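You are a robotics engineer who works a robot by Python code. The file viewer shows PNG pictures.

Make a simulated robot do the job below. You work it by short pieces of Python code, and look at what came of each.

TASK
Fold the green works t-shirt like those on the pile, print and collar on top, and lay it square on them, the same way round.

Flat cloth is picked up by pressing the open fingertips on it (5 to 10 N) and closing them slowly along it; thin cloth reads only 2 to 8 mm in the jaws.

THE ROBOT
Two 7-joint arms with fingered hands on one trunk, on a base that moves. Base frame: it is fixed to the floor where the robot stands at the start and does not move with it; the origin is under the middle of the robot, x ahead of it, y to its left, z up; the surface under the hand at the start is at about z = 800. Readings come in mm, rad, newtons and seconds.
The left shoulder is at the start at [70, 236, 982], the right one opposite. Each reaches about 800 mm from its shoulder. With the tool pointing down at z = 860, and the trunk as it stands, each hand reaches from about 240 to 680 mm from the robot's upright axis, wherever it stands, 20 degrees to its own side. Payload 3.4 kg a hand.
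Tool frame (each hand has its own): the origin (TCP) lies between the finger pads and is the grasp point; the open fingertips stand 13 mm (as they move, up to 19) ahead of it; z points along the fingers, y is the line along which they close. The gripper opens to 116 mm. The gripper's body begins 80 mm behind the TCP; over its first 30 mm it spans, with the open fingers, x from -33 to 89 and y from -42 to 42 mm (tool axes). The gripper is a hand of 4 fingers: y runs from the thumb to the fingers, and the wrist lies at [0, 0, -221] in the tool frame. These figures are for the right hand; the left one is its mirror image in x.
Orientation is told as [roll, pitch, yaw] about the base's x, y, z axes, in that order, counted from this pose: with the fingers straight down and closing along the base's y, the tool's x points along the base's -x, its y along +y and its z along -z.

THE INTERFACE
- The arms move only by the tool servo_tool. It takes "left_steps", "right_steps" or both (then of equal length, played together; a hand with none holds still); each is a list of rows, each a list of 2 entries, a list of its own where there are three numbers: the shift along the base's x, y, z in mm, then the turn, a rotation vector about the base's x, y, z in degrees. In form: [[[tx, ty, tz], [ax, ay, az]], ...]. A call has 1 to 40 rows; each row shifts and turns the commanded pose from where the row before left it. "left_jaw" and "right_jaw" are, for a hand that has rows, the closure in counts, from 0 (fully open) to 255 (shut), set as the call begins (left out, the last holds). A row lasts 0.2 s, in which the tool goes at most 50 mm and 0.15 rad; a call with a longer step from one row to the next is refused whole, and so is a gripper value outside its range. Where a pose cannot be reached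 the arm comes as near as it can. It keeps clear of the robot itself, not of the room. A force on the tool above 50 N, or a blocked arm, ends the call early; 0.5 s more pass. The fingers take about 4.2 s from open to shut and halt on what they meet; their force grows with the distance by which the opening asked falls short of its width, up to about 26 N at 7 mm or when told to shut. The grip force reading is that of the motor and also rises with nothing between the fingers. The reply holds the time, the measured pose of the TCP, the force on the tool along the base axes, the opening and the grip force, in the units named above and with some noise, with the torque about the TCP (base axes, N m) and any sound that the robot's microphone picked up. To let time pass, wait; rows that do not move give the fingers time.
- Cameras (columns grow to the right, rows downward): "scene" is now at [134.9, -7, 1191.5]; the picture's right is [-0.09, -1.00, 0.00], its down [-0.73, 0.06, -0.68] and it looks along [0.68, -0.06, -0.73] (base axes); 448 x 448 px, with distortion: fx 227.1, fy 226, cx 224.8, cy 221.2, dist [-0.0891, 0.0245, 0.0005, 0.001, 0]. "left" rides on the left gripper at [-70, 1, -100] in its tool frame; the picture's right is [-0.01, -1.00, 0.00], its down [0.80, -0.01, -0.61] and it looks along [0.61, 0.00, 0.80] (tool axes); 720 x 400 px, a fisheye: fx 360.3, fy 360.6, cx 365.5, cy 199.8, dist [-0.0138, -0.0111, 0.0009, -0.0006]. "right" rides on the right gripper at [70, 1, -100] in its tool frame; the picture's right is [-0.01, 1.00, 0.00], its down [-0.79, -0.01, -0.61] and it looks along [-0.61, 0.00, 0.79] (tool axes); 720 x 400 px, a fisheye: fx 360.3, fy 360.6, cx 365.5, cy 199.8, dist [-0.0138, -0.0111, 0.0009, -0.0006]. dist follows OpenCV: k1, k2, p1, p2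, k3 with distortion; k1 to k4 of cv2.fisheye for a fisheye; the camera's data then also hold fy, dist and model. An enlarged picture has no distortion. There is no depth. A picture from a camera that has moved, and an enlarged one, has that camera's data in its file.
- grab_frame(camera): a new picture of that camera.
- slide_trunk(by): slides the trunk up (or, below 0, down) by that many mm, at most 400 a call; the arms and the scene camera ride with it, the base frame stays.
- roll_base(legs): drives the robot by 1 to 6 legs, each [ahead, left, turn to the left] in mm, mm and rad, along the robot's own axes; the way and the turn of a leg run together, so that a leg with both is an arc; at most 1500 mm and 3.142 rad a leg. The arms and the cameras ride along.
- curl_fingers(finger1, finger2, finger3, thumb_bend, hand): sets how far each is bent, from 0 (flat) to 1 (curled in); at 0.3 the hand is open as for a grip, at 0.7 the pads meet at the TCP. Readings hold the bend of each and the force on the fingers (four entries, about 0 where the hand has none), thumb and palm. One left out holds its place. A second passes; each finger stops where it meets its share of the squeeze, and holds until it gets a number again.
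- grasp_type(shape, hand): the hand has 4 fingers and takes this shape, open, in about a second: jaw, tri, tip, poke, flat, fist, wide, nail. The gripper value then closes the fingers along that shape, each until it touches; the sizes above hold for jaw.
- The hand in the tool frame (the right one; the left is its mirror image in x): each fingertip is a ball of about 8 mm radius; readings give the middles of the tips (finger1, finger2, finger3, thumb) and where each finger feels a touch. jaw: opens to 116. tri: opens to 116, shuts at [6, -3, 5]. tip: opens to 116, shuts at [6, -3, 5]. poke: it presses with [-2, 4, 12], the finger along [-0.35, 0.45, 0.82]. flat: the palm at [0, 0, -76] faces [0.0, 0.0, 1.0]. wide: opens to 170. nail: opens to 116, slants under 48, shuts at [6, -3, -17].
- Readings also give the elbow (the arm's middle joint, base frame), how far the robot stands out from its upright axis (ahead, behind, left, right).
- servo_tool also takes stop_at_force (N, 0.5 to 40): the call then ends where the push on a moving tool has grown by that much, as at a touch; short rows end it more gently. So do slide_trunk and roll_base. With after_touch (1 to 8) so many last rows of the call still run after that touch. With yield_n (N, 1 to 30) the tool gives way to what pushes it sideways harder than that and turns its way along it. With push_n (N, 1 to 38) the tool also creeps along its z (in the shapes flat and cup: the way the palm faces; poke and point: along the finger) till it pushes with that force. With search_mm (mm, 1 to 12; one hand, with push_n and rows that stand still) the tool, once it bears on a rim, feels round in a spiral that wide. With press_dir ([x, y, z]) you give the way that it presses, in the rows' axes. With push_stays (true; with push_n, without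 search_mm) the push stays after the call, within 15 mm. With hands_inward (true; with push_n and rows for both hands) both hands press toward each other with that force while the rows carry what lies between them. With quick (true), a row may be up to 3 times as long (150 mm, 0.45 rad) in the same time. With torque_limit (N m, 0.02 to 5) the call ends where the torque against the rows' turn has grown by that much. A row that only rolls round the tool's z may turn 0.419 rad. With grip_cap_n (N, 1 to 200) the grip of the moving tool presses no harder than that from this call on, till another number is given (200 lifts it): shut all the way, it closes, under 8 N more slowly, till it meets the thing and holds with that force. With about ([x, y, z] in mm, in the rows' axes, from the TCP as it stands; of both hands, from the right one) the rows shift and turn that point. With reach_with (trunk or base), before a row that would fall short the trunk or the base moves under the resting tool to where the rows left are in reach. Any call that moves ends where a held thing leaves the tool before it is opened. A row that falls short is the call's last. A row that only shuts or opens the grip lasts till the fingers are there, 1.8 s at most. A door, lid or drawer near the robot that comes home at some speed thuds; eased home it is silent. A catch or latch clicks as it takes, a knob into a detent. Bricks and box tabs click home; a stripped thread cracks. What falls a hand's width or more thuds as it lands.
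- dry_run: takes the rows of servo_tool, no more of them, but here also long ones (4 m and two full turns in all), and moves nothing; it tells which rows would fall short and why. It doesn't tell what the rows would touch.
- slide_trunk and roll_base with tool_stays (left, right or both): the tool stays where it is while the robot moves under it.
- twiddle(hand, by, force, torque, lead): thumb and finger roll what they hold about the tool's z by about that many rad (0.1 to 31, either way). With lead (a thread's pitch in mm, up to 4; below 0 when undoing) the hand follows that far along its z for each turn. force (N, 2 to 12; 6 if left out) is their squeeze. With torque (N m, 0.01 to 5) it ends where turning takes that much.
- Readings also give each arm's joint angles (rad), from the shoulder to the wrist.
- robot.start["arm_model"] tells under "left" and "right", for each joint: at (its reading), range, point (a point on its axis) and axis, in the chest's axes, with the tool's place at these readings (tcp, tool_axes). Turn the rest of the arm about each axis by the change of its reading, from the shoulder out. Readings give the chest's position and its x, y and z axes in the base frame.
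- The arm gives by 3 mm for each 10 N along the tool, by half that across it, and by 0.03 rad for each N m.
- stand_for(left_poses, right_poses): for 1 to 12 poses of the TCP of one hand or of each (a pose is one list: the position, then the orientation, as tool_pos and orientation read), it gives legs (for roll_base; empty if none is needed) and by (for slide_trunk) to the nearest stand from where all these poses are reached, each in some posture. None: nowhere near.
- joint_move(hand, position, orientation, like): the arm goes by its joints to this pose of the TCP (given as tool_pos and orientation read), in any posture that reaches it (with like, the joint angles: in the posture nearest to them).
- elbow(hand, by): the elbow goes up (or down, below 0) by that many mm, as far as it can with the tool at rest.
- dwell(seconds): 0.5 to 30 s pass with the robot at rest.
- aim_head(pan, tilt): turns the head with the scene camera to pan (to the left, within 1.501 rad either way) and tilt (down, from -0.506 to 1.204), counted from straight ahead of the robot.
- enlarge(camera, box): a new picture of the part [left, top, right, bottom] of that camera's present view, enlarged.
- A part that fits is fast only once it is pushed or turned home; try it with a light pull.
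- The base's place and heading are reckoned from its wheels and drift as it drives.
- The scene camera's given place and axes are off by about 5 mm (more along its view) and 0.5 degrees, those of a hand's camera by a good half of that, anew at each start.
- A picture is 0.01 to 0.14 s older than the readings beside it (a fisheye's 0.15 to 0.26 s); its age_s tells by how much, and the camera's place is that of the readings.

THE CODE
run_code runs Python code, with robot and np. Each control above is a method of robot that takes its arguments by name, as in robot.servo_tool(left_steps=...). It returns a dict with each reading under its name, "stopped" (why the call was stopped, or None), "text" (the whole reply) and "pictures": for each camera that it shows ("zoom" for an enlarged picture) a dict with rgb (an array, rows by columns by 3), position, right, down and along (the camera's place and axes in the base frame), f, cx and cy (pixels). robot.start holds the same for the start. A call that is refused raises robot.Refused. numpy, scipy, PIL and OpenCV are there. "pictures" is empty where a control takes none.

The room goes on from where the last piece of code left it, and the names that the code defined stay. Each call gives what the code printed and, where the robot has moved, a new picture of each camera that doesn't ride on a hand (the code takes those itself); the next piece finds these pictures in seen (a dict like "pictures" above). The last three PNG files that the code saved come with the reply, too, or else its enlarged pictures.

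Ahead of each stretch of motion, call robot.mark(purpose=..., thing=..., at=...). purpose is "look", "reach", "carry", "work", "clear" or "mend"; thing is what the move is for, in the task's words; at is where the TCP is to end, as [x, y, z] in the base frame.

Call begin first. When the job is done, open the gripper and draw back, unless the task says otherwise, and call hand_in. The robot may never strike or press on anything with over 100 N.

Request:
begin()

```text
The code runs in /workdir/runs/start0.
clock: 0.0
left_tool_pos: [501.0, 281.9, 1114.7]
left_orientation: [-0.002, 0.002, 0.0]
left_force: [0.0, 0.0, 0.0]
left_ft_torque: [0.0, 0.0, 0.0]
left_opening: 115.9
left_grasp_force: 0.0
left_shape: jaw
left_bend: [0.3, 0.3, 0.3, 0.3]
left_finger forces: [0.1, 0.0, 0.0, 0.0, 0.0, 0.0]
left_fingertips: [[-19.3, 66.4, 5.4], [19.0, 66.0, 4.9], [19.6, -66.3, 5.8], [-18.6, -66.4, 4.6]]
left_joint angles: [2.55, 0.363, -2.389, 0.752, -0.719, 2.009, -1.375]
left_elbow: [234.0, 315.0, 1189.0]
right_tool_pos: [386.3, -141.7, 1096.5]
right_orientation: [0.0, 0.002, -0.002]
right_force: [0.0, 0.0, 0.0]
right_ft_torque: [0.0, 0.0, 0.0]
right_opening: 115.9
right_grasp_force: 0.0
right_shape: jaw
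right_bend: [0.3, 0.3, 0.3, 0.3]
right_finger forces: [0.0, 0.1, 0.0, 0.0, 0.0, 0.0]
right_fingertips: [[18.5, 66.5, 5.8], [-19.3, 66.3, 4.4], [-18.5, -66.5, 5.0], [18.9, -65.9, 4.3]]
right_joint angles: [2.756, 0.483, -2.096, 1.456, 2.543, -1.85, -0.742]
right_elbow: [179.0, -341.0, 1212.0]
trunk travel left (down, up): [-489.0, 451.0]
robot x, y, heading: [1.0, 2.1, 0.002]
stands out: [600.0, 260.0, 380.0, 420.0]
chest position: [2.4, 0.2, 982.4]
chest axes: [[1.0, 0.0, -0.0025], [0.0, 1.0, -0.0002], [0.0025, 0.0002, 1.0]]
head pan, tilt: [-0.087, 0.817]
at 0 s; pictures: scene
```

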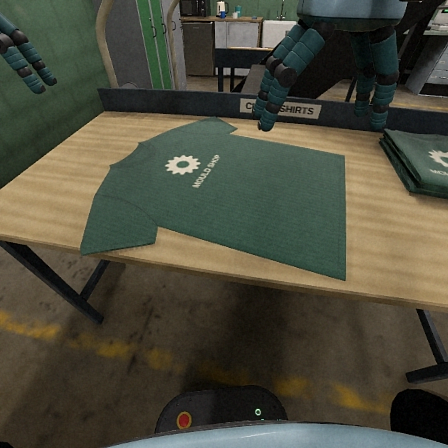

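```python
import numpy as np, cv2, json
from PIL import Image
print(robot.start.keys())
p=robot.start['pictures']['scene']
print({k:v for k,v in p.items() if k!='rgb'})
def sv(pic,name,s=1):
    im=Image.fromarray(pic['rgb'])
    if s!=1: im=im.resize((int(im.width*s),int(im.height*s)),Image.LANCZOS)
    im.save(name)
r=robot.grab_frame(camera='scene'); S0=r['pictures']['scene']; sv(S0,'s0.png',2.5)
r=robot.grab_frame(camera='left'); L0=r['pictures']['left']; sv(L0,'l0.png',1.5)
r=robot.grab_frame(camera='right'); R0=r['pictures']['right']; sv(R0,'r0.png',1.5)
print({k:v for k,v in R0.items() if k!='rgb'})
print(robot.start['arm_model'])
```

```text
dict_keys(['stopped', 'text', 'clock', 'left_tool_pos', 'left_orientation', 'left_force', 'left_ft_torque', 'left_opening', 'left_grasp_force', 'left_shape', 'left_bend', 'left_finger forces', 'left_fingertips', 'left_joint angles', 'left_elbow', 'right_tool_pos', 'right_orientation', 'right_force', 'right_ft_torque', 'right_opening', 'right_grasp_force', 'right_shape', 'right_bend', 'right_finger forces', 'right_fingertips', 'right_joint angles', 'right_elbow', 'trunk travel left (down, up)', 'robot x, y, heading', 'stands out', 'chest position', 'chest axes', 'head pan, tilt', 'pictures', 'arm_model'])
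{'position': array([ 134.9,   -7. , 1191.5]), 'right': array([-8.710e-02, -9.962e-01,  4.000e-04]), 'down': array([-0.7278,  0.0633, -0.6829]), 'along': array([ 0.6803, -0.0598, -0.7305]), 'f': 227.1, 'cx': 224.8, 'cy': 221.2, 'fy': 226.0, 'dist': array([-0.0891,  0.0245,  0.0005,  0.001 ,  0.    ]), 'model': 'radial', 'age_s': 0.138}
{'position': array([ 316.5, -140.2, 1196.1]), 'right': array([1.01e-02, 1.00e+00, 6.00e-04]), 'down': array([ 0.7961, -0.0085,  0.605 ]), 'along': array([ 0.605 , -0.0056, -0.7962]), 'f': 360.3, 'cx': 365.5, 'cy': 199.8, 'fy': 360.6, 'dist': array([-0.0138, -0.0111,  0.0009, -0.0006]), 'model': 'fisheye', 'age_s': 0.23}
{'left': {'at': [2.54975, 0.3632, -2.39005, 0.75171, -0.71925, 2.00922, -1.37462], 'range': [[-1.15192, 2.96706], [-0.40143, 2.56563], [-2.56563, 2.56563], [0.03491, 2.51327], [-2.86234, 2.86234], [-2.00713, 2.00713], [-3.00197, 3.00197]], 'point': [[67.6, 169.0, 0.3], [67.6, 235.9, 0.3], [110.2, 265.0, 64.1], [230.9, 314.7, 207.0], [311.7, 317.9, 268.1], [494.6, 281.5, 356.4], [494.8, 281.5, 301.4]], 'axis': [[0.0, -1.0, -0.0002], [-0.8313, -0.0001, 0.5558], [-0.5196, -0.3552, -0.7771], [0.4233, 0.6831, -0.5952], [-0.8864, 0.1764, -0.428], [0.195, 0.9808, 0.0003], [-0.0039, 0.0004, 1.0]], 'slides': [False, False, False, False, False, False, False], 'tcp': [495.5, 281.4, 135.0], 'tool_axes': [[-1.0, 0.0002, -0.0039], [0.0002, 1.0, -0.0004], [0.0039, -0.0004, -1.0]]}, 'right': {'at': [2.7564, 0.48276, -2.09631, 1.45613, 2.54312, -1.84987, -0.74194], 'range': [[-1.15192, 2.96706], [-0.40143, 2.56563], [-2.56563, 2.56563], [0.03491, 2.51327], [-2.86234, 2.86234], [-2.00713, 2.00713], [-3.00197, 3.00197]], 'point': [[67.6, -169.4, 0.2], [67.6, -236.3, 0.2], [94.7, -274.4, 67.6], [175.7, -341.4, 230.2], [246.1, -288.3, 280.0], [380.1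, -142.2, 337.4], [380.3, -142.2, 282.4]], 'axis': [[0.0, -1.0, -0.0002], [0.9277, 0.0001, -0.3734], [0.3308, -0.4644, 0.8215], [-0.7155, 0.4442, 0.5392], [0.6492, 0.708, 0.2782], [0.7366, -0.6763, 0.0024], [0.0037, 0.0004, -1.0]], 'slides': [False, False, False, False, False, False, False], 'tcp': [380.9, -142.1, 116.0], 'tool_axes': [[-1.0, 0.0009, -0.0037], [0.0009, 1.0, 0.0004], [0.0037, 0.0004, -1.0]]}}
at 0 s; pictures: s0.png, l0.png, r0.png
```

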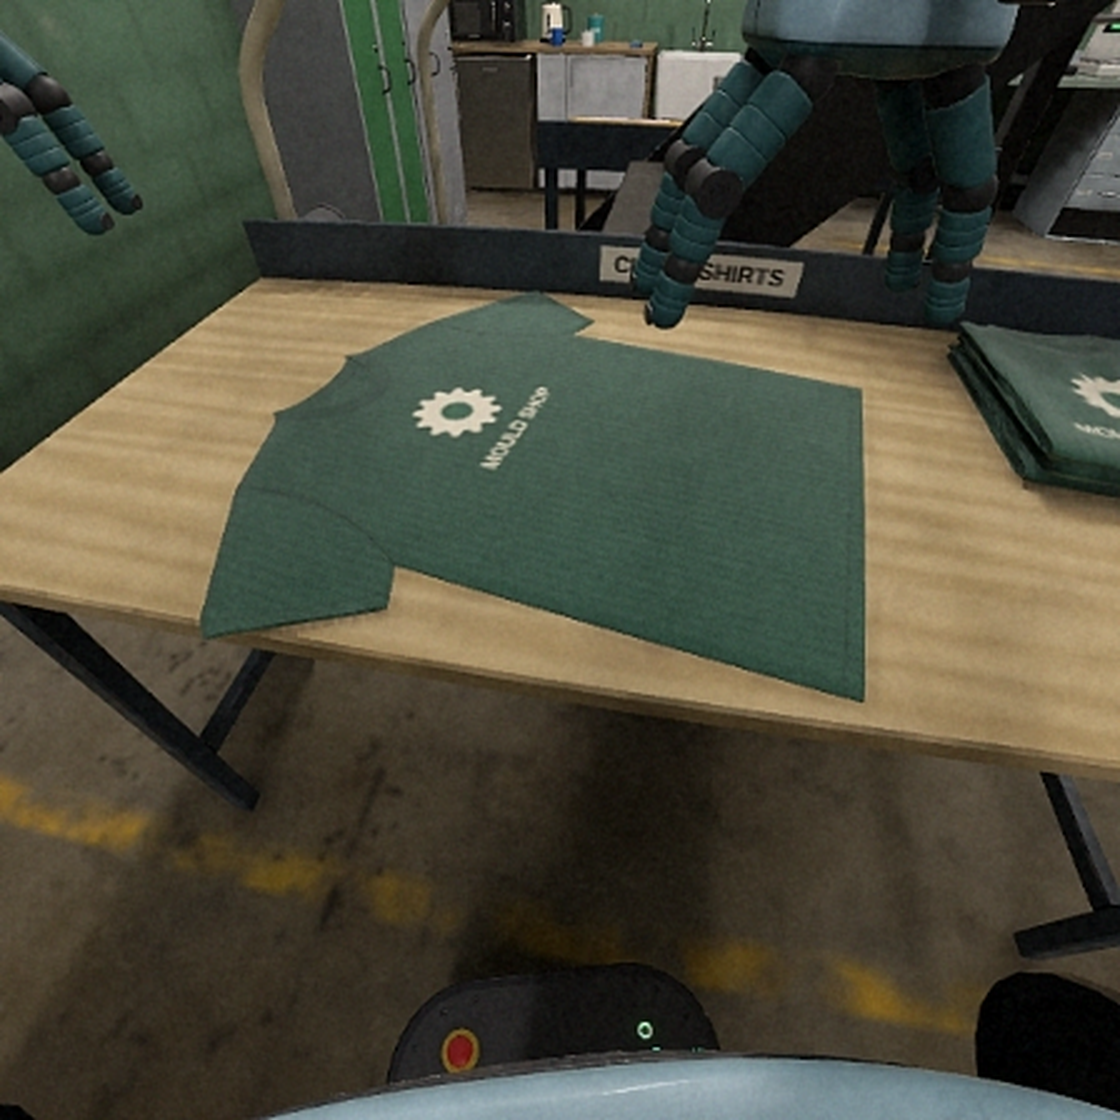

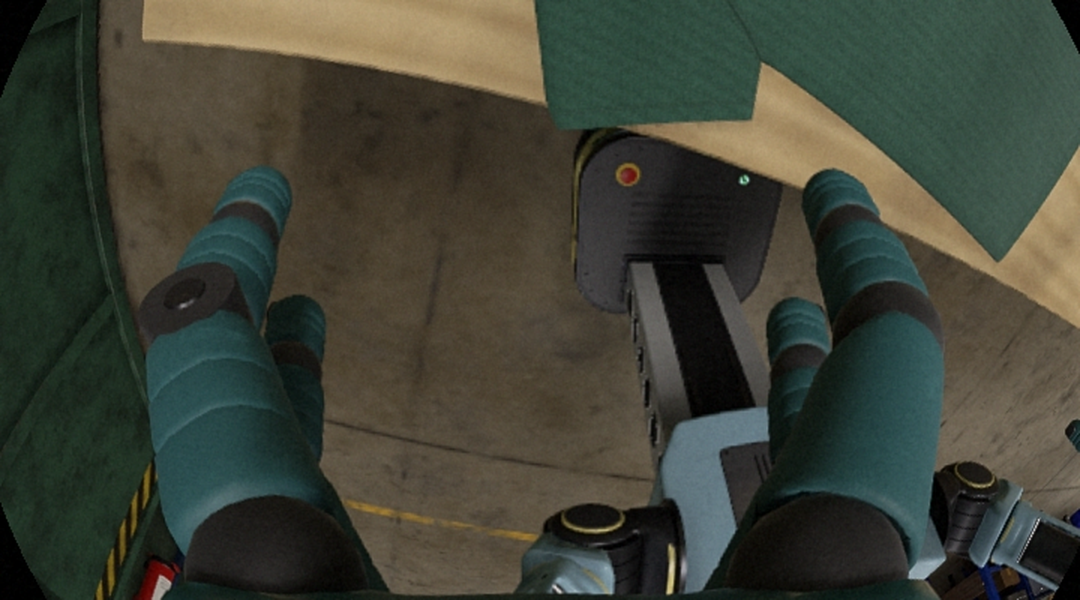

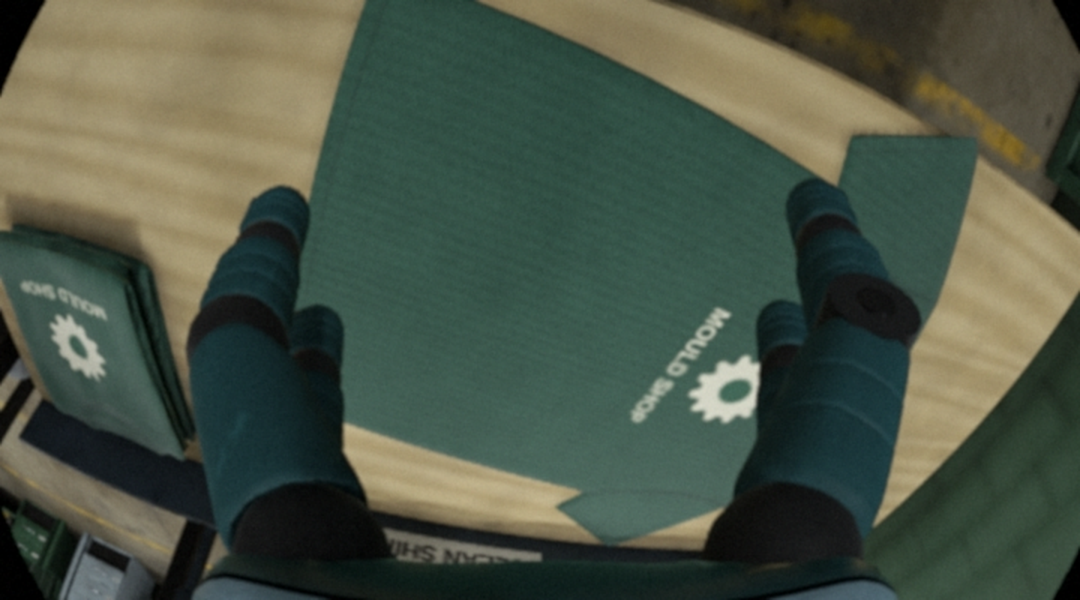

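```python
def proj(pic,P):
    P=np.asarray(P,float); sh=P.shape[:-1]; P=P.reshape(-1,3)-np.asarray(pic['position'])
    X=P@np.asarray(pic['right']);Y=P@np.asarray(pic['down']);Z=P@np.asarray(pic['along'])
    f=pic['f'];fy=pic.get('fy',f);d=pic.get('dist',None);m=pic.get('model',None)
    if m=='fisheye':
        r=np.hypot(X,Y);th=np.arctan2(r,Z);t2=th*th
        td=th*(1+d[0]*t2+d[1]*t2**2+d[2]*t2**3+d[3]*t2**4)
        s=td/np.maximum(r,1e-9);x=X*s;y=Y*s
        bad=th>1.4
    else:
        Zs=np.maximum(Z,1e-6);x=X/Zs;y=Y/Zs;bad=Z<=1
        if d is not None and m is not None:
            r2=x*x+y*y;bad|=r2>3.5
            k=1+d[0]*r2+d[1]*r2**2+d[4]*r2**3
            x,y=x*k+2*d[2]*x*y+d[3]*(r2+2*x*x), y*k+d[2]*(r2+2*y*y)+2*d[3]*x*y
    u=f*x+pic['cx'];v=fy*y+pic['cy'];u[bad]=-1e4;v[bad]=-1e4
    return np.stack([u,v],-1).reshape(*sh,2)
def ray(pic,u,v):
    f=pic['f'];fy=pic.get('fy',f);d=pic.get('dist',None);m=pic.get('model',None)
    K=np.array([[f,0,pic['cx']],[0,fy,pic['cy']],[0,0,1.]]);pt=np.array([[[u,v]]],float)
    if m=='fisheye': x,y=cv2.fisheye.undistortPoints(pt,K,np.array(d,float)[:4])[0,0]
    elif m is not None: x,y=cv2.undistortPointsIter(pt,K,np.array(d,float),None,None,(3,100,1e-10))[0,0]
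    else: x,y=(u-pic['cx'])/f,(v-pic['cy'])/fy
    w=x*np.asarray(pic['right'])+y*np.asarray(pic['down'])+np.asarray(pic['along'])
    return w/np.linalg.norm(w)
def hit(pic,u,v,z=800):
    w=ray(pic,u,v);o=np.asarray(pic['position']);return o+w*(z-o[2])/w[2]
def tri(obs):
    A=np.zeros((3,3));b=np.zeros(3)
    for pic,u,v in obs:
        w=ray(pic,u,v);M=np.eye(3)-np.outer(w,w);A+=M;b+=M@np.asarray(pic['position'])
    P=np.linalg.solve(A,b)
    return P,[np.linalg.norm(np.cross(P-np.asarray(p['position']),ray(p,u,v))) for p,u,v in obs]
def ortho(pic,name=None,xr=(200,1150),yr=(-900,700),z=800,s=0.8,grid=100):
    H=int((xr[1]-xr[0])*s);W=int((yr[1]-yr[0])*s)
    xs=xr[1]-(np.arange(H)+.5)/s;ys=yr[1]-(np.arange(W)+.5)/s
    G=np.stack(list(np.meshgrid(xs,ys,indexing='ij'))+[np.full((H,W),z)],-1)
    uv=proj(pic,G).astype(np.float32)
    im=cv2.remap(pic['rgb'],uv[...,0],uv[...,1],cv2.INTER_CUBIC)
    if grid:
        ov=im.copy()
        for x in range(int(np.ceil(xr[0]/grid))*grid,int(xr[1])+1,grid):
            r=int((xr[1]-x)*s);cv2.line(ov,(0,r),(W,r),(255,255,255),1);cv2.putText(im,str(x),(2,r-2),0,.4,(255,255,0),1);cv2.putText(ov,str(x),(2,r-2),0,.4,(255,255,0),1)
        for y in range(int(np.ceil(yr[0]/grid))*grid,int(yr[1])+1,grid):
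            c=int((yr[1]-y)*s);cv2.line(ov,(c,0),(c,H),(255,255,255),1);cv2.putText(im,str(y),(c+2,12),0,.4,(255,255,0),1);cv2.putText(ov,str(y),(c+2,12),0,.4,(255,255,0),1)
        im=cv2.addWeighted(im,.75,ov,.25,0)
    if name: Image.fromarray(im).save(name)
    return im
ortho(S0,'o1.png');ortho(R0,'o2.png')
for a in [[(S0,863/2.5,701/2.5),(L0,998/1.5,262/1.5)],[(S0,388/2.5,607/2.5),(L0,753/1.5,120/1.5),(R0,850/1.5,135/1.5)],[(S0,862/2.5,389/2.5),(R0,343/1.5,422/1.5)],[(S0,594/2.5,321/2.5),(R0,558/1.5,507/1.5)]]:
    print(tri([(p,u-.3,v-.3) for p,u,v in a]))
robot.mark(purpose='look',thing='pile of folded shirts',at=[386,-142,1096])
r=robot.aim_head(pan=-0.75,tilt=0.62)
S1=robot.grab_frame(camera='scene')['pictures']['scene'];sv(S1,'s1.png',2.5)
```

```text
(array([ 320.9820355 , -255.65068638,  807.43662401]), [np.float64(2.6812413834192528), np.float64(2.6812413834191844)])
(array([443.97687114, 114.34358446, 804.59132348]), [np.float64(3.009614319077038), np.float64(1.0027825704890376), np.float64(2.4403435590787)])
(array([ 597.6334288 , -313.64585017,  934.0561598 ]), [np.float64(29.534385315427702), np.float64(29.5343853154278)])
(array([ 975.67554549, -131.30119778,  806.65744834]), [np.float64(3.8967615350188773), np.float64(3.896761535018878)])
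at 1 s; pictures: scene, o1.png, o2.png, s1.png
```

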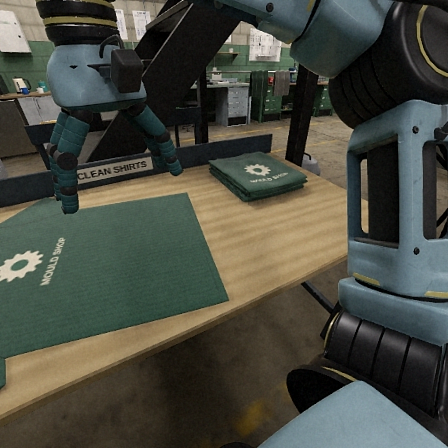

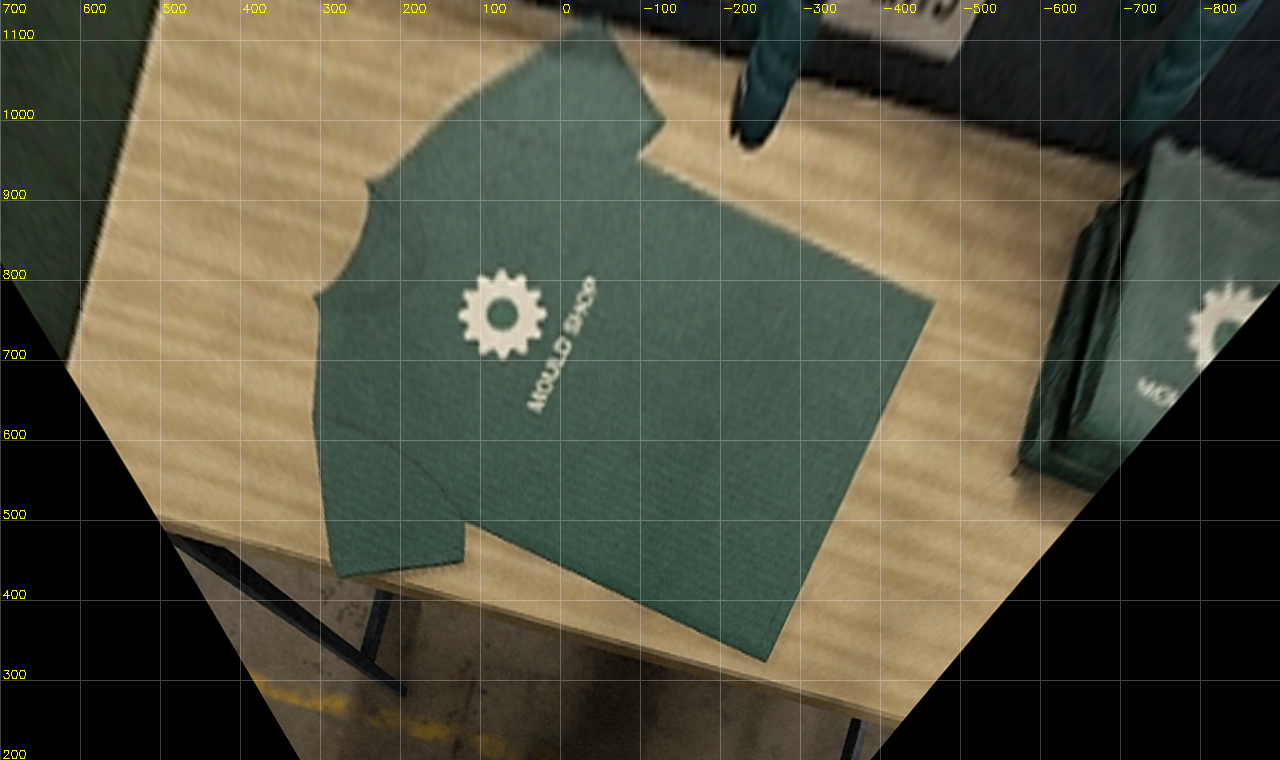

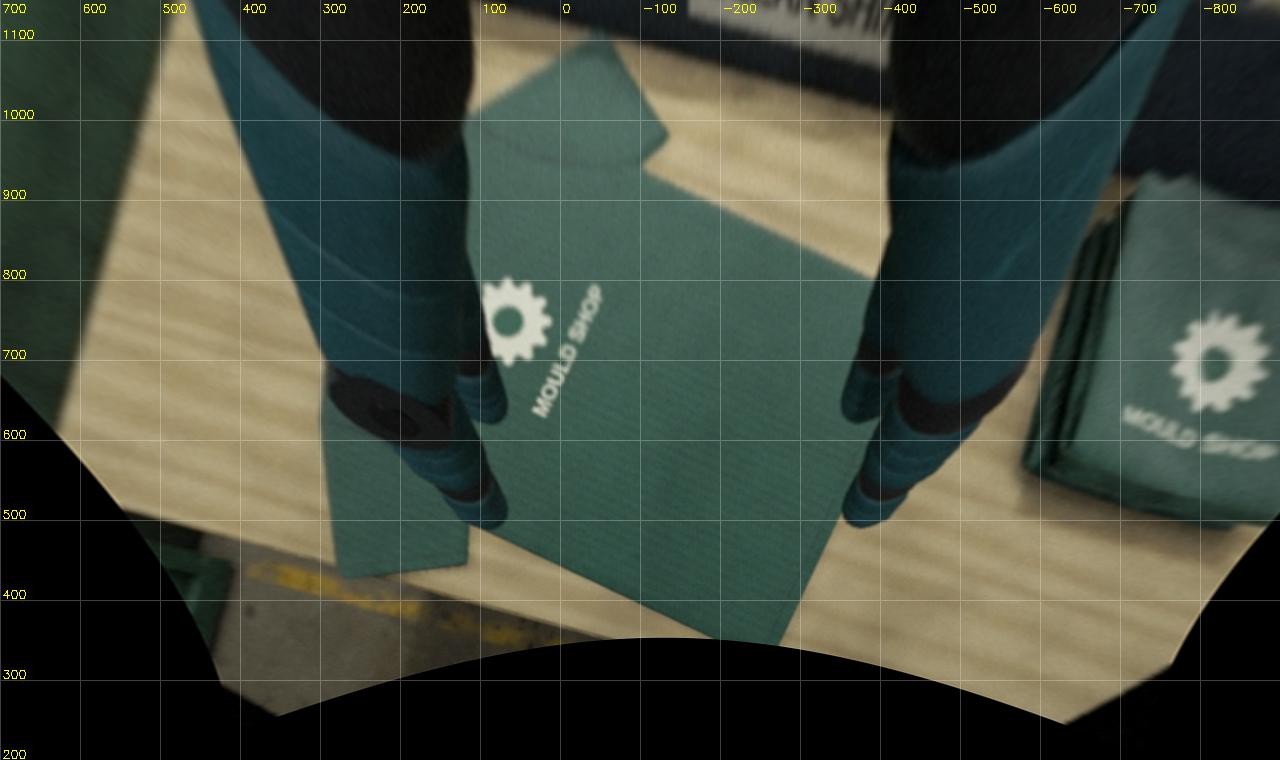

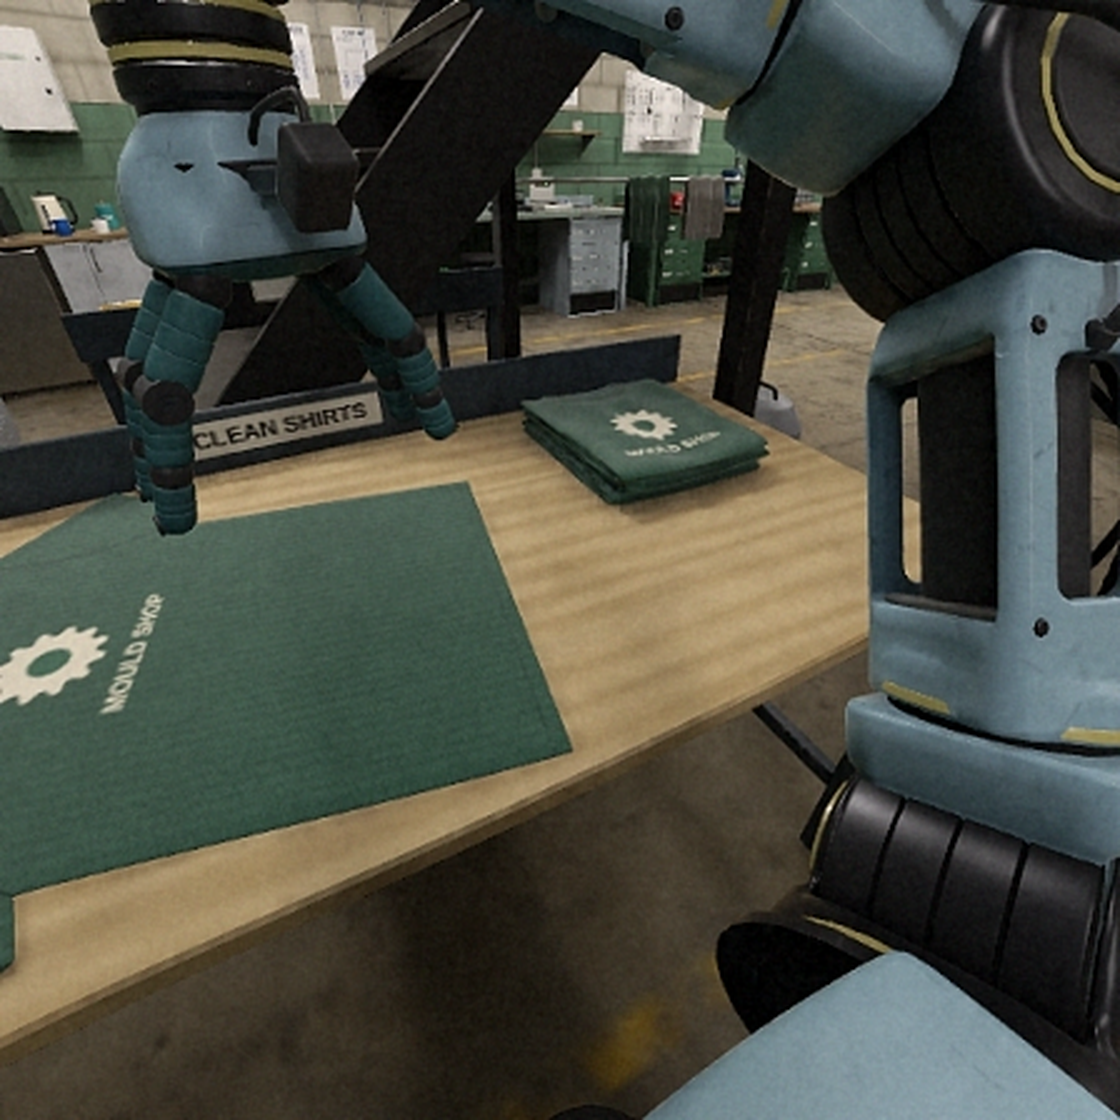

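```python
r=robot.enlarge(camera='scene',box=[200,125,316,225]);Z1=r['pictures']['zoom'];print(Z1['rgb'].shape);sv(Z1,'z1.png',2)
r=robot.enlarge(camera='right',box=[0,130,160,320]);Z2=r['pictures']['zoom'];print(Z2['rgb'].shape);sv(Z2,'z2.png',2)
ortho(Z1,'o1.png',xr=(400,950),yr=(-1000,-450),z=850,s=1.6,grid=50)
print({k:v for k,v in Z1.items() if k!='rgb'})
```

```text
(448, 448, 3)
(720, 720, 3)
{'position': array([ 119.3,  -61.7, 1208.8]), 'right': array([-0.6822, -0.7312,  0.0018]), 'down': array([-0.4259,  0.3953, -0.8138]), 'along': array([ 0.5944, -0.5559, -0.5811]), 'f': 854.3, 'cx': 95.1, 'cy': 404.0, 'age_s': 0.14}
at 1 s; pictures: z1.png, z2.png, o1.png
```

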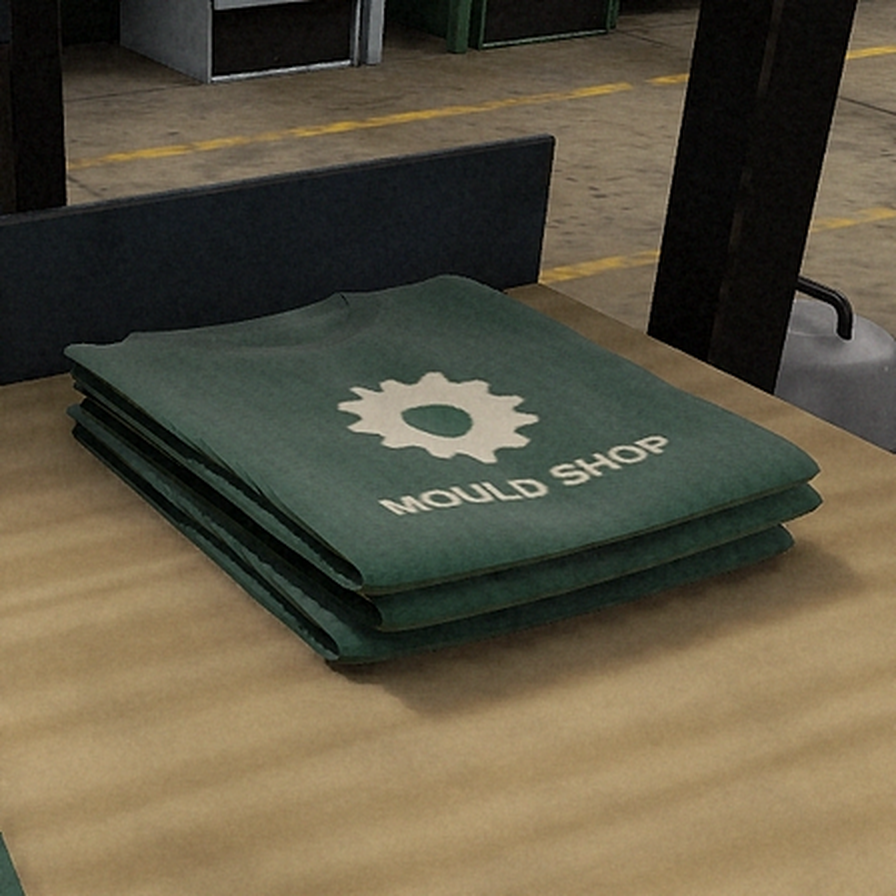

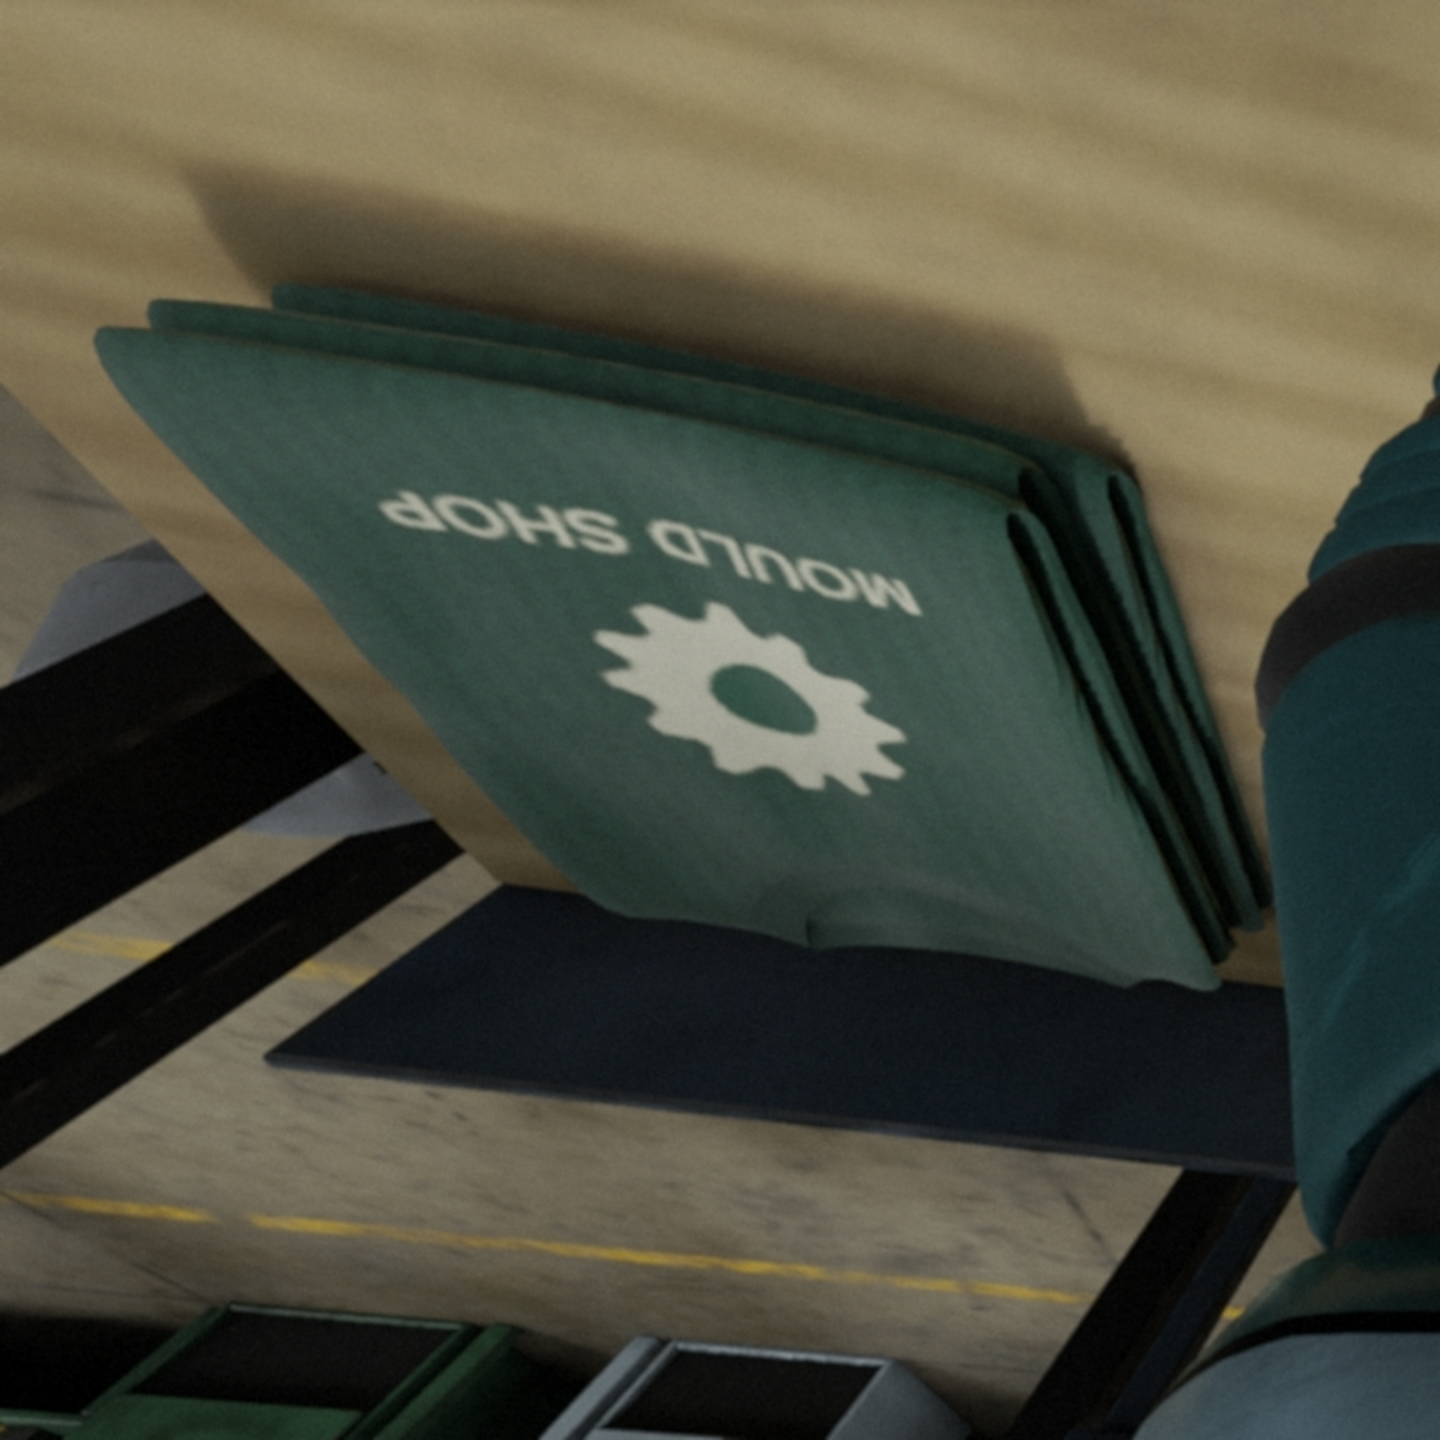

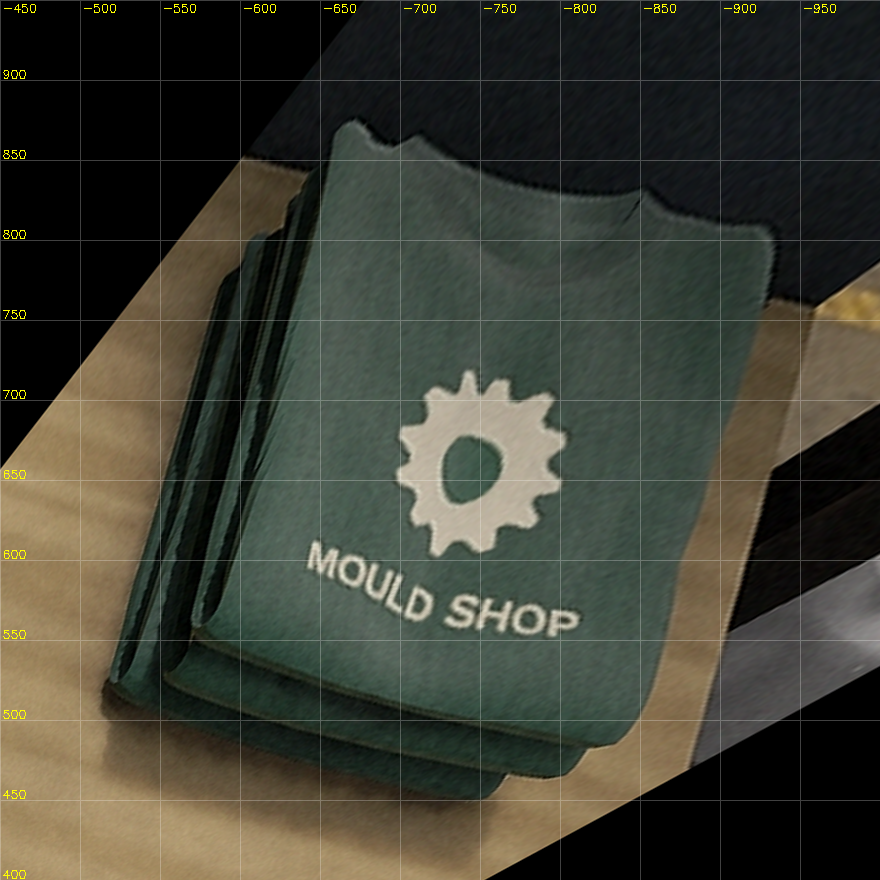

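```python
np.set_printoptions(precision=1,suppress=True)
def T(*a): 
    P,e=tri([(p,(u+.5)/s-.5,(v+.5)/s-.5) for p,u,v,s in a]);return P,np.round(e,1)
def Hh(p,u,v,s,z): return hit(p,(u+.5)/s-.5,(v+.5)/s-.5,z)
print('estop',T((S0,460,1050,2.5),(L0,628,174,1.5)))
P,e=T((S0,645,1030,2.5),(L0,743,180,1.5));print('led',P,e)
zb=P[2]
for n,(u,v) in dict(col_l=(632,262),col_r=(724,264),basel=(577,200),baser=(780,200),basebl=(600,305)).items(): print(n,Hh(L0,u,v,1.5,zb))
for u,v in [(390,1060),(440,990),(560,967),(660,970),(715,1030)]: print('base',Hh(S0,u,v,2.5,zb))
for u,v in [(678,422),(765,408),(660,480)]:
    print('chest',[Hh(L0,u,v,1.5,z) for z in (700,750,800,850)])
for u,v in [(560,1065),(780,1052),(1000,1072)]:
    print('chest top',[Hh(S0,u,v,2.5,z) for z in (1000,1050,1100)])
print('feet',Hh(S0,1016,937,2.5,40),Hh(S0,1020,957,2.5,0),Hh(S0,1119,905,2.5,40),Hh(S0,257,795,2.5,40),Hh(S0,250,810,2.5,0),Hh(S0,205,745,2.5,40),Hh(S0,262,655,2.5,40))
print('pile gear',T((Z1,437,419,2),(Z2,764,699,2)))
print('pile M',T((Z1,391,516,2),(Z2,907,579,2)))
print('pile collar R',T((Z1,343,294,2),(Z2,810,947,2)))
print('pile collar L',T((Z1,132,334,2),(Z2,1130,987,2)))
print('pile far L',T((Z1,66,349,2),(Z2,1220,986,2)))
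print('pile near L',T((Z1,364,590,2),(Z2,1015,510,2)))
print('pile near R',T((Z1,819,470,2),(Z2,96,335,2)))
print('pile far R',T((Z1,450,276,2),(Z2,625,915,2)))
print('board top R',T((Z1,553,136,2),(Z2,266,1058,2)))
print('board bot R',T((Z1,540,284,2),(Z2,500,883,2)))
print('table edge',[Hh(S0,u,v,2.5,802) for u,v in [(2,586),(500,673),(1118,765),(260,279),(2,470),(900,328)]], Hh(L0,143,40,1.5,802),Hh(L0,1078,327,1.5,802))
```

```text
estop (array([146.5, 124.3, 258.8]), array([0.4, 0.4]))
led [ 146.7 -114.   259.9] [1.2 1.2]
col_l [-57.6  98.5 259.9]
col_r [ -58.2 -109.4  259.9]
basel [ 87.7 221.6 259.9]
baser [ 106.4 -206.3  259.9]
basebl [-174.3  159.7  259.9]
base [142.6 212.5 259.9]
base [213.5 151.9 259.9]
base [227.8 -11.3 259.9]
base [ 211.6 -147.1  259.9]
base [ 138.2 -205.6  259.9]
chest [array([-55.6,  79.7, 700. ]), array([  5.2,  99.4, 750. ]), array([ 66.1, 119.1, 800. ]), array([127. , 138.7, 850. ])]
chest [array([-31.2, -58.1, 700. ]), array([ 27.3, -25. , 750. ]), array([ 85.8,   8. , 800. ]), array([144.3,  41.1, 850. ])]
chest [array([-215.8,   81.5,  700. ]), array([-139.4,  101. ,  750. ]), array([-63. , 120.5, 800. ]), array([ 13.5, 140. , 850. ])]
chest top [array([ 132.2,   -6. , 1000. ]), array([ 132.9,   -6.3, 1050. ]), array([ 133.6,   -6.5, 1100. ])]
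chest top [array([ 129.2,  -63.7, 1000. ]), array([ 130.7,  -48.9, 1050. ]), array([ 132.2,  -34.1, 1100. ])]
chest top [array([ 119.2, -119.4, 1000. ]), array([ 123.3,  -90.1, 1050. ]), array([ 127.4,  -60.7, 1100. ])]
feet [ 204.8 -821.1   40. ] [ 177.6 -837.6    0. ] [  230.3 -1045.6    40. ] [586.6 580.5  40. ] [571.1 607.9   0. ] [704.  726.4  40. ] [933.2 658.4  40. ]
pile gear (array([ 635.8, -714.1,  863.1]), array([2.3, 2.3]))
pile M (array([ 571.3, -606.5,  868.3]), array([1.2, 1.2]))
pile collar R (array([ 817.3, -840. ,  852.4]), array([3., 3.]))
pile collar L (array([ 847.1, -692.7,  856.1]), array([2.7, 2.7]))
pile far L (array([ 822.8, -623.6,  871.4]), array([2.8, 2.8]))
pile near L (array([ 553.3, -570.1,  851.2]), array([1.2, 1.2]))
pile near R (array([ 480. , -821.6,  854.2]), array([1.7, 1.7]))
pile far R (array([ 784.8, -902.3,  856.9]), array([3.5, 3.5]))
board top R (array([  819.1, -1041.7,   910.1]), array([4., 4.]))
board bot R (array([  819.9, -1048.4,   810.5]), array([3.2, 3.2]))
table edge [array([502.4, 499.9, 802. ]), array([373.2,  21.6, 802. ]), array([ 249.8, -426.5,  802. ]), array([1253.3,  465.5,  802. ]), array([692.8, 615.1, 802. ]), array([ 948. , -621.5,  802. ])] [547.4 648.7 802. ] [ 205.9 -595.4  802. ]
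at 1 s; pictures: none, as the robot has not moved
```

```python
def orthoF(pic,name,O,ang,ur,vr,z=805,s=1.2,grid=50,gain=1.0):
    # frame: u along heading ang (up in picture), v to the left
    eu=np.array([np.cos(ang),np.sin(ang)]);ev=np.array([-eu[1],eu[0]])
    H=int((ur[1]-ur[0])*s);W=int((vr[1]-vr[0])*s)
    us=ur[1]-(np.arange(H)+.5)/s;vs=vr[1]-(np.arange(W)+.5)/s
    Ug,Vg=np.meshgrid(us,vs,indexing='ij')
    G=np.stack([O[0]+Ug*eu[0]+Vg*ev[0],O[1]+Ug*eu[1]+Vg*ev[1],np.full((H,W),z)],-1)
    uv=proj(pic,G).astype(np.float32)
    im=cv2.remap(pic['rgb'],uv[...,0],uv[...,1],cv2.INTER_CUBIC)
    im=np.clip(im*float(gain),0,255).astype(np.uint8)
    if grid:
        ov=im.copy()
        for x in range(int(np.ceil(ur[0]/grid))*grid,int(ur[1])+1,grid):
            r=int((ur[1]-x)*s);cv2.line(ov,(0,r),(W,r),(255,255,255),1)
            for I in (im,ov): cv2.putText(I,str(x),(2,r-2),0,.4,(255,255,0),1)
        for y in range(int(np.ceil(vr[0]/grid))*grid,int(vr[1])+1,grid):
            c=int((vr[1]-y)*s);cv2.line(ov,(c,0),(c,H),(255,255,255),1)
            for I in (im,ov): cv2.putText(I,str(y),(c+2,12),0,.4,(255,255,0),1)
        im=cv2.addWeighted(im,.8,ov,.2,0)
    if name: Image.fromarray(im).save(name)
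    return im
pts=dict(hemN=(863,701),hemF=(862,389),pitN=(395,567),pitF=(577,335),cufN=(388,607),cufF=(594,321),tipN=(202,637),tipF=(541,292),shN=(236,489),shF=(430,323),colN=(274,413),colF=(347,356),gear=(456,411))
W0={k:Hh(S0,u,v,2.5,805)[:2] for k,(u,v) in pts.items()}
hm=(W0['hemN']+W0['hemF'])/2;cm=(W0['colN']+W0['colF'])/2
a_=(cm-hm)/np.linalg.norm(cm-hm);b_=np.array([a_[1],-a_[0]]);angS=np.arctan2(b_[1],b_[0]);print(hm,np.degrees(angS))
for k,p in W0.items(): print(k,p,'b,a',np.array([(p-hm)@b_,(p-hm)@a_]))
print('S1 hem',Hh(S1,571,750,2.5,805),Hh(S1,468,482,2.5,805),'L0',Hh(L0,998,262,1.5,805),Hh(L0,762,62,1.5,805))
orthoF(S0,'o1.png',hm,angS,(-420,420),(-80,760))
orthoF(R0,'o2.png',hm,angS,(-420,420),(-80,760))

from scipy.spatial.transform import Rotation as Rot
from scipy.optimize import least_squares
AM=robot.start['arm_model']
def rv(ax,t):
    ax=np.asarray(ax,float);ax=ax/np.linalg.norm(ax);K=np.array([[0,-ax[2],ax[1]],[ax[2],0,-ax[0]],[-ax[1],ax[0],0]])
    return np.eye(3)+np.sin(t)*K+(1-np.cos(t))*K@K
def fk(h,q,jac=False):
    m=AM[h];R=np.eye(3);t=np.zeros(3);P=[];A=[]
    for i in range(7):
        p=np.array(m['point'][i]);ax=np.array(m['axis'][i]);P.append(R@p+t);A.append(R@ax)
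        Ri=rv(ax,q[i]-m['at'][i]);t=R@(p-Ri@p)+t;R=R@Ri
    x=R@np.array(m['tcp'])+t;Rt=R@np.array(m['tool_axes']).T
    if jac:
        J=np.array([np.r_[np.cross(A[i],x-P[i]),A[i]*300] for i in range(7)]).T
        return x,Rt,P,J
    return x,Rt,P
RD=np.diag([-1.,1,-1])
def Rori(o): return Rot.from_euler('xyz',o).as_matrix()@RD
def ik(h,x,R,q0,it=40):
    rg=np.array(AM[h]['range']);lo=rg[:,0]+.03;hi=rg[:,1]-.03;q=np.array(q0,float);mid=(lo+hi)/2
    for k in range(it):
        xx,RR,P,J=fk(h,q,True);e=np.r_[x-xx,Rot.from_matrix(R@RR.T).as_rotvec()*300]
        if np.linalg.norm(e)<.3 and k>1:break
        free=np.ones(7,bool)
        for _ in range(3):
            Jf=J*free;Ji=Jf.T@np.linalg.inv(Jf@Jf.T+100*np.eye(6))
            g=-0.08*((q-mid)/((hi-lo)/2))**5*free
            dq=Ji@e+(np.eye(7)-Ji@Jf)@g*(k<it-10)
            bad=((q<=lo+1e-6)&(dq<0))|((q>=hi-1e-6)&(dq>0))
            if not (bad&free).any():break
            free&=~bad
        dq*=min(1,.3/max(1e-9,abs(dq).max()));q=np.clip(q+dq,lo,hi)
    xx,RR,P=fk(h,q);e=np.r_[x-xx,Rot.from_matrix(R@RR.T).as_rotvec()*300]
    return q,np.linalg.norm(e),P[3]
print(fk('left',robot.start['left_joint angles'])[0])
```

```text
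[ 541.2 -358.8] -25.466428910915216
hemN [ 320.2 -254.4] b,a [-244.4   -0.7]
hemF [ 762.2 -463.3] b,a [244.4   0.7]
pitN [491.6 116.5] b,a [-249.2  407.8]
pitF [940.5 -98.8] b,a [248.7 406.4]
cufN [444.9 117.3] b,a [-291.7  388.5]
cufF [ 986.7 -130.2] b,a [303.9 397.9]
tipN [424.9 274.2] b,a [-377.2  521.5]
tipF [1108.8  -54.9] b,a [381.7 518.4]
shN [621.5 305. ] b,a [-212.9  633.9]
shF [1005.7  124.6] b,a [211.5 636.1]
colN [770.1 303.3] b,a [-78.1 696.2]
colF [911.2 236.3] b,a [ 78.1 696.4]
gear [748.   71.7] b,a [  1.5 477.6]
S1 hem [ 322.  -261.1  805. ] [ 764.5 -470.7  805. ] L0 [ 319.3 -263.5  805. ] [494.7 113.1 805. ]
[495.5 281.  135.2]
at 1 s; pictures: o1.png, o2.png
```

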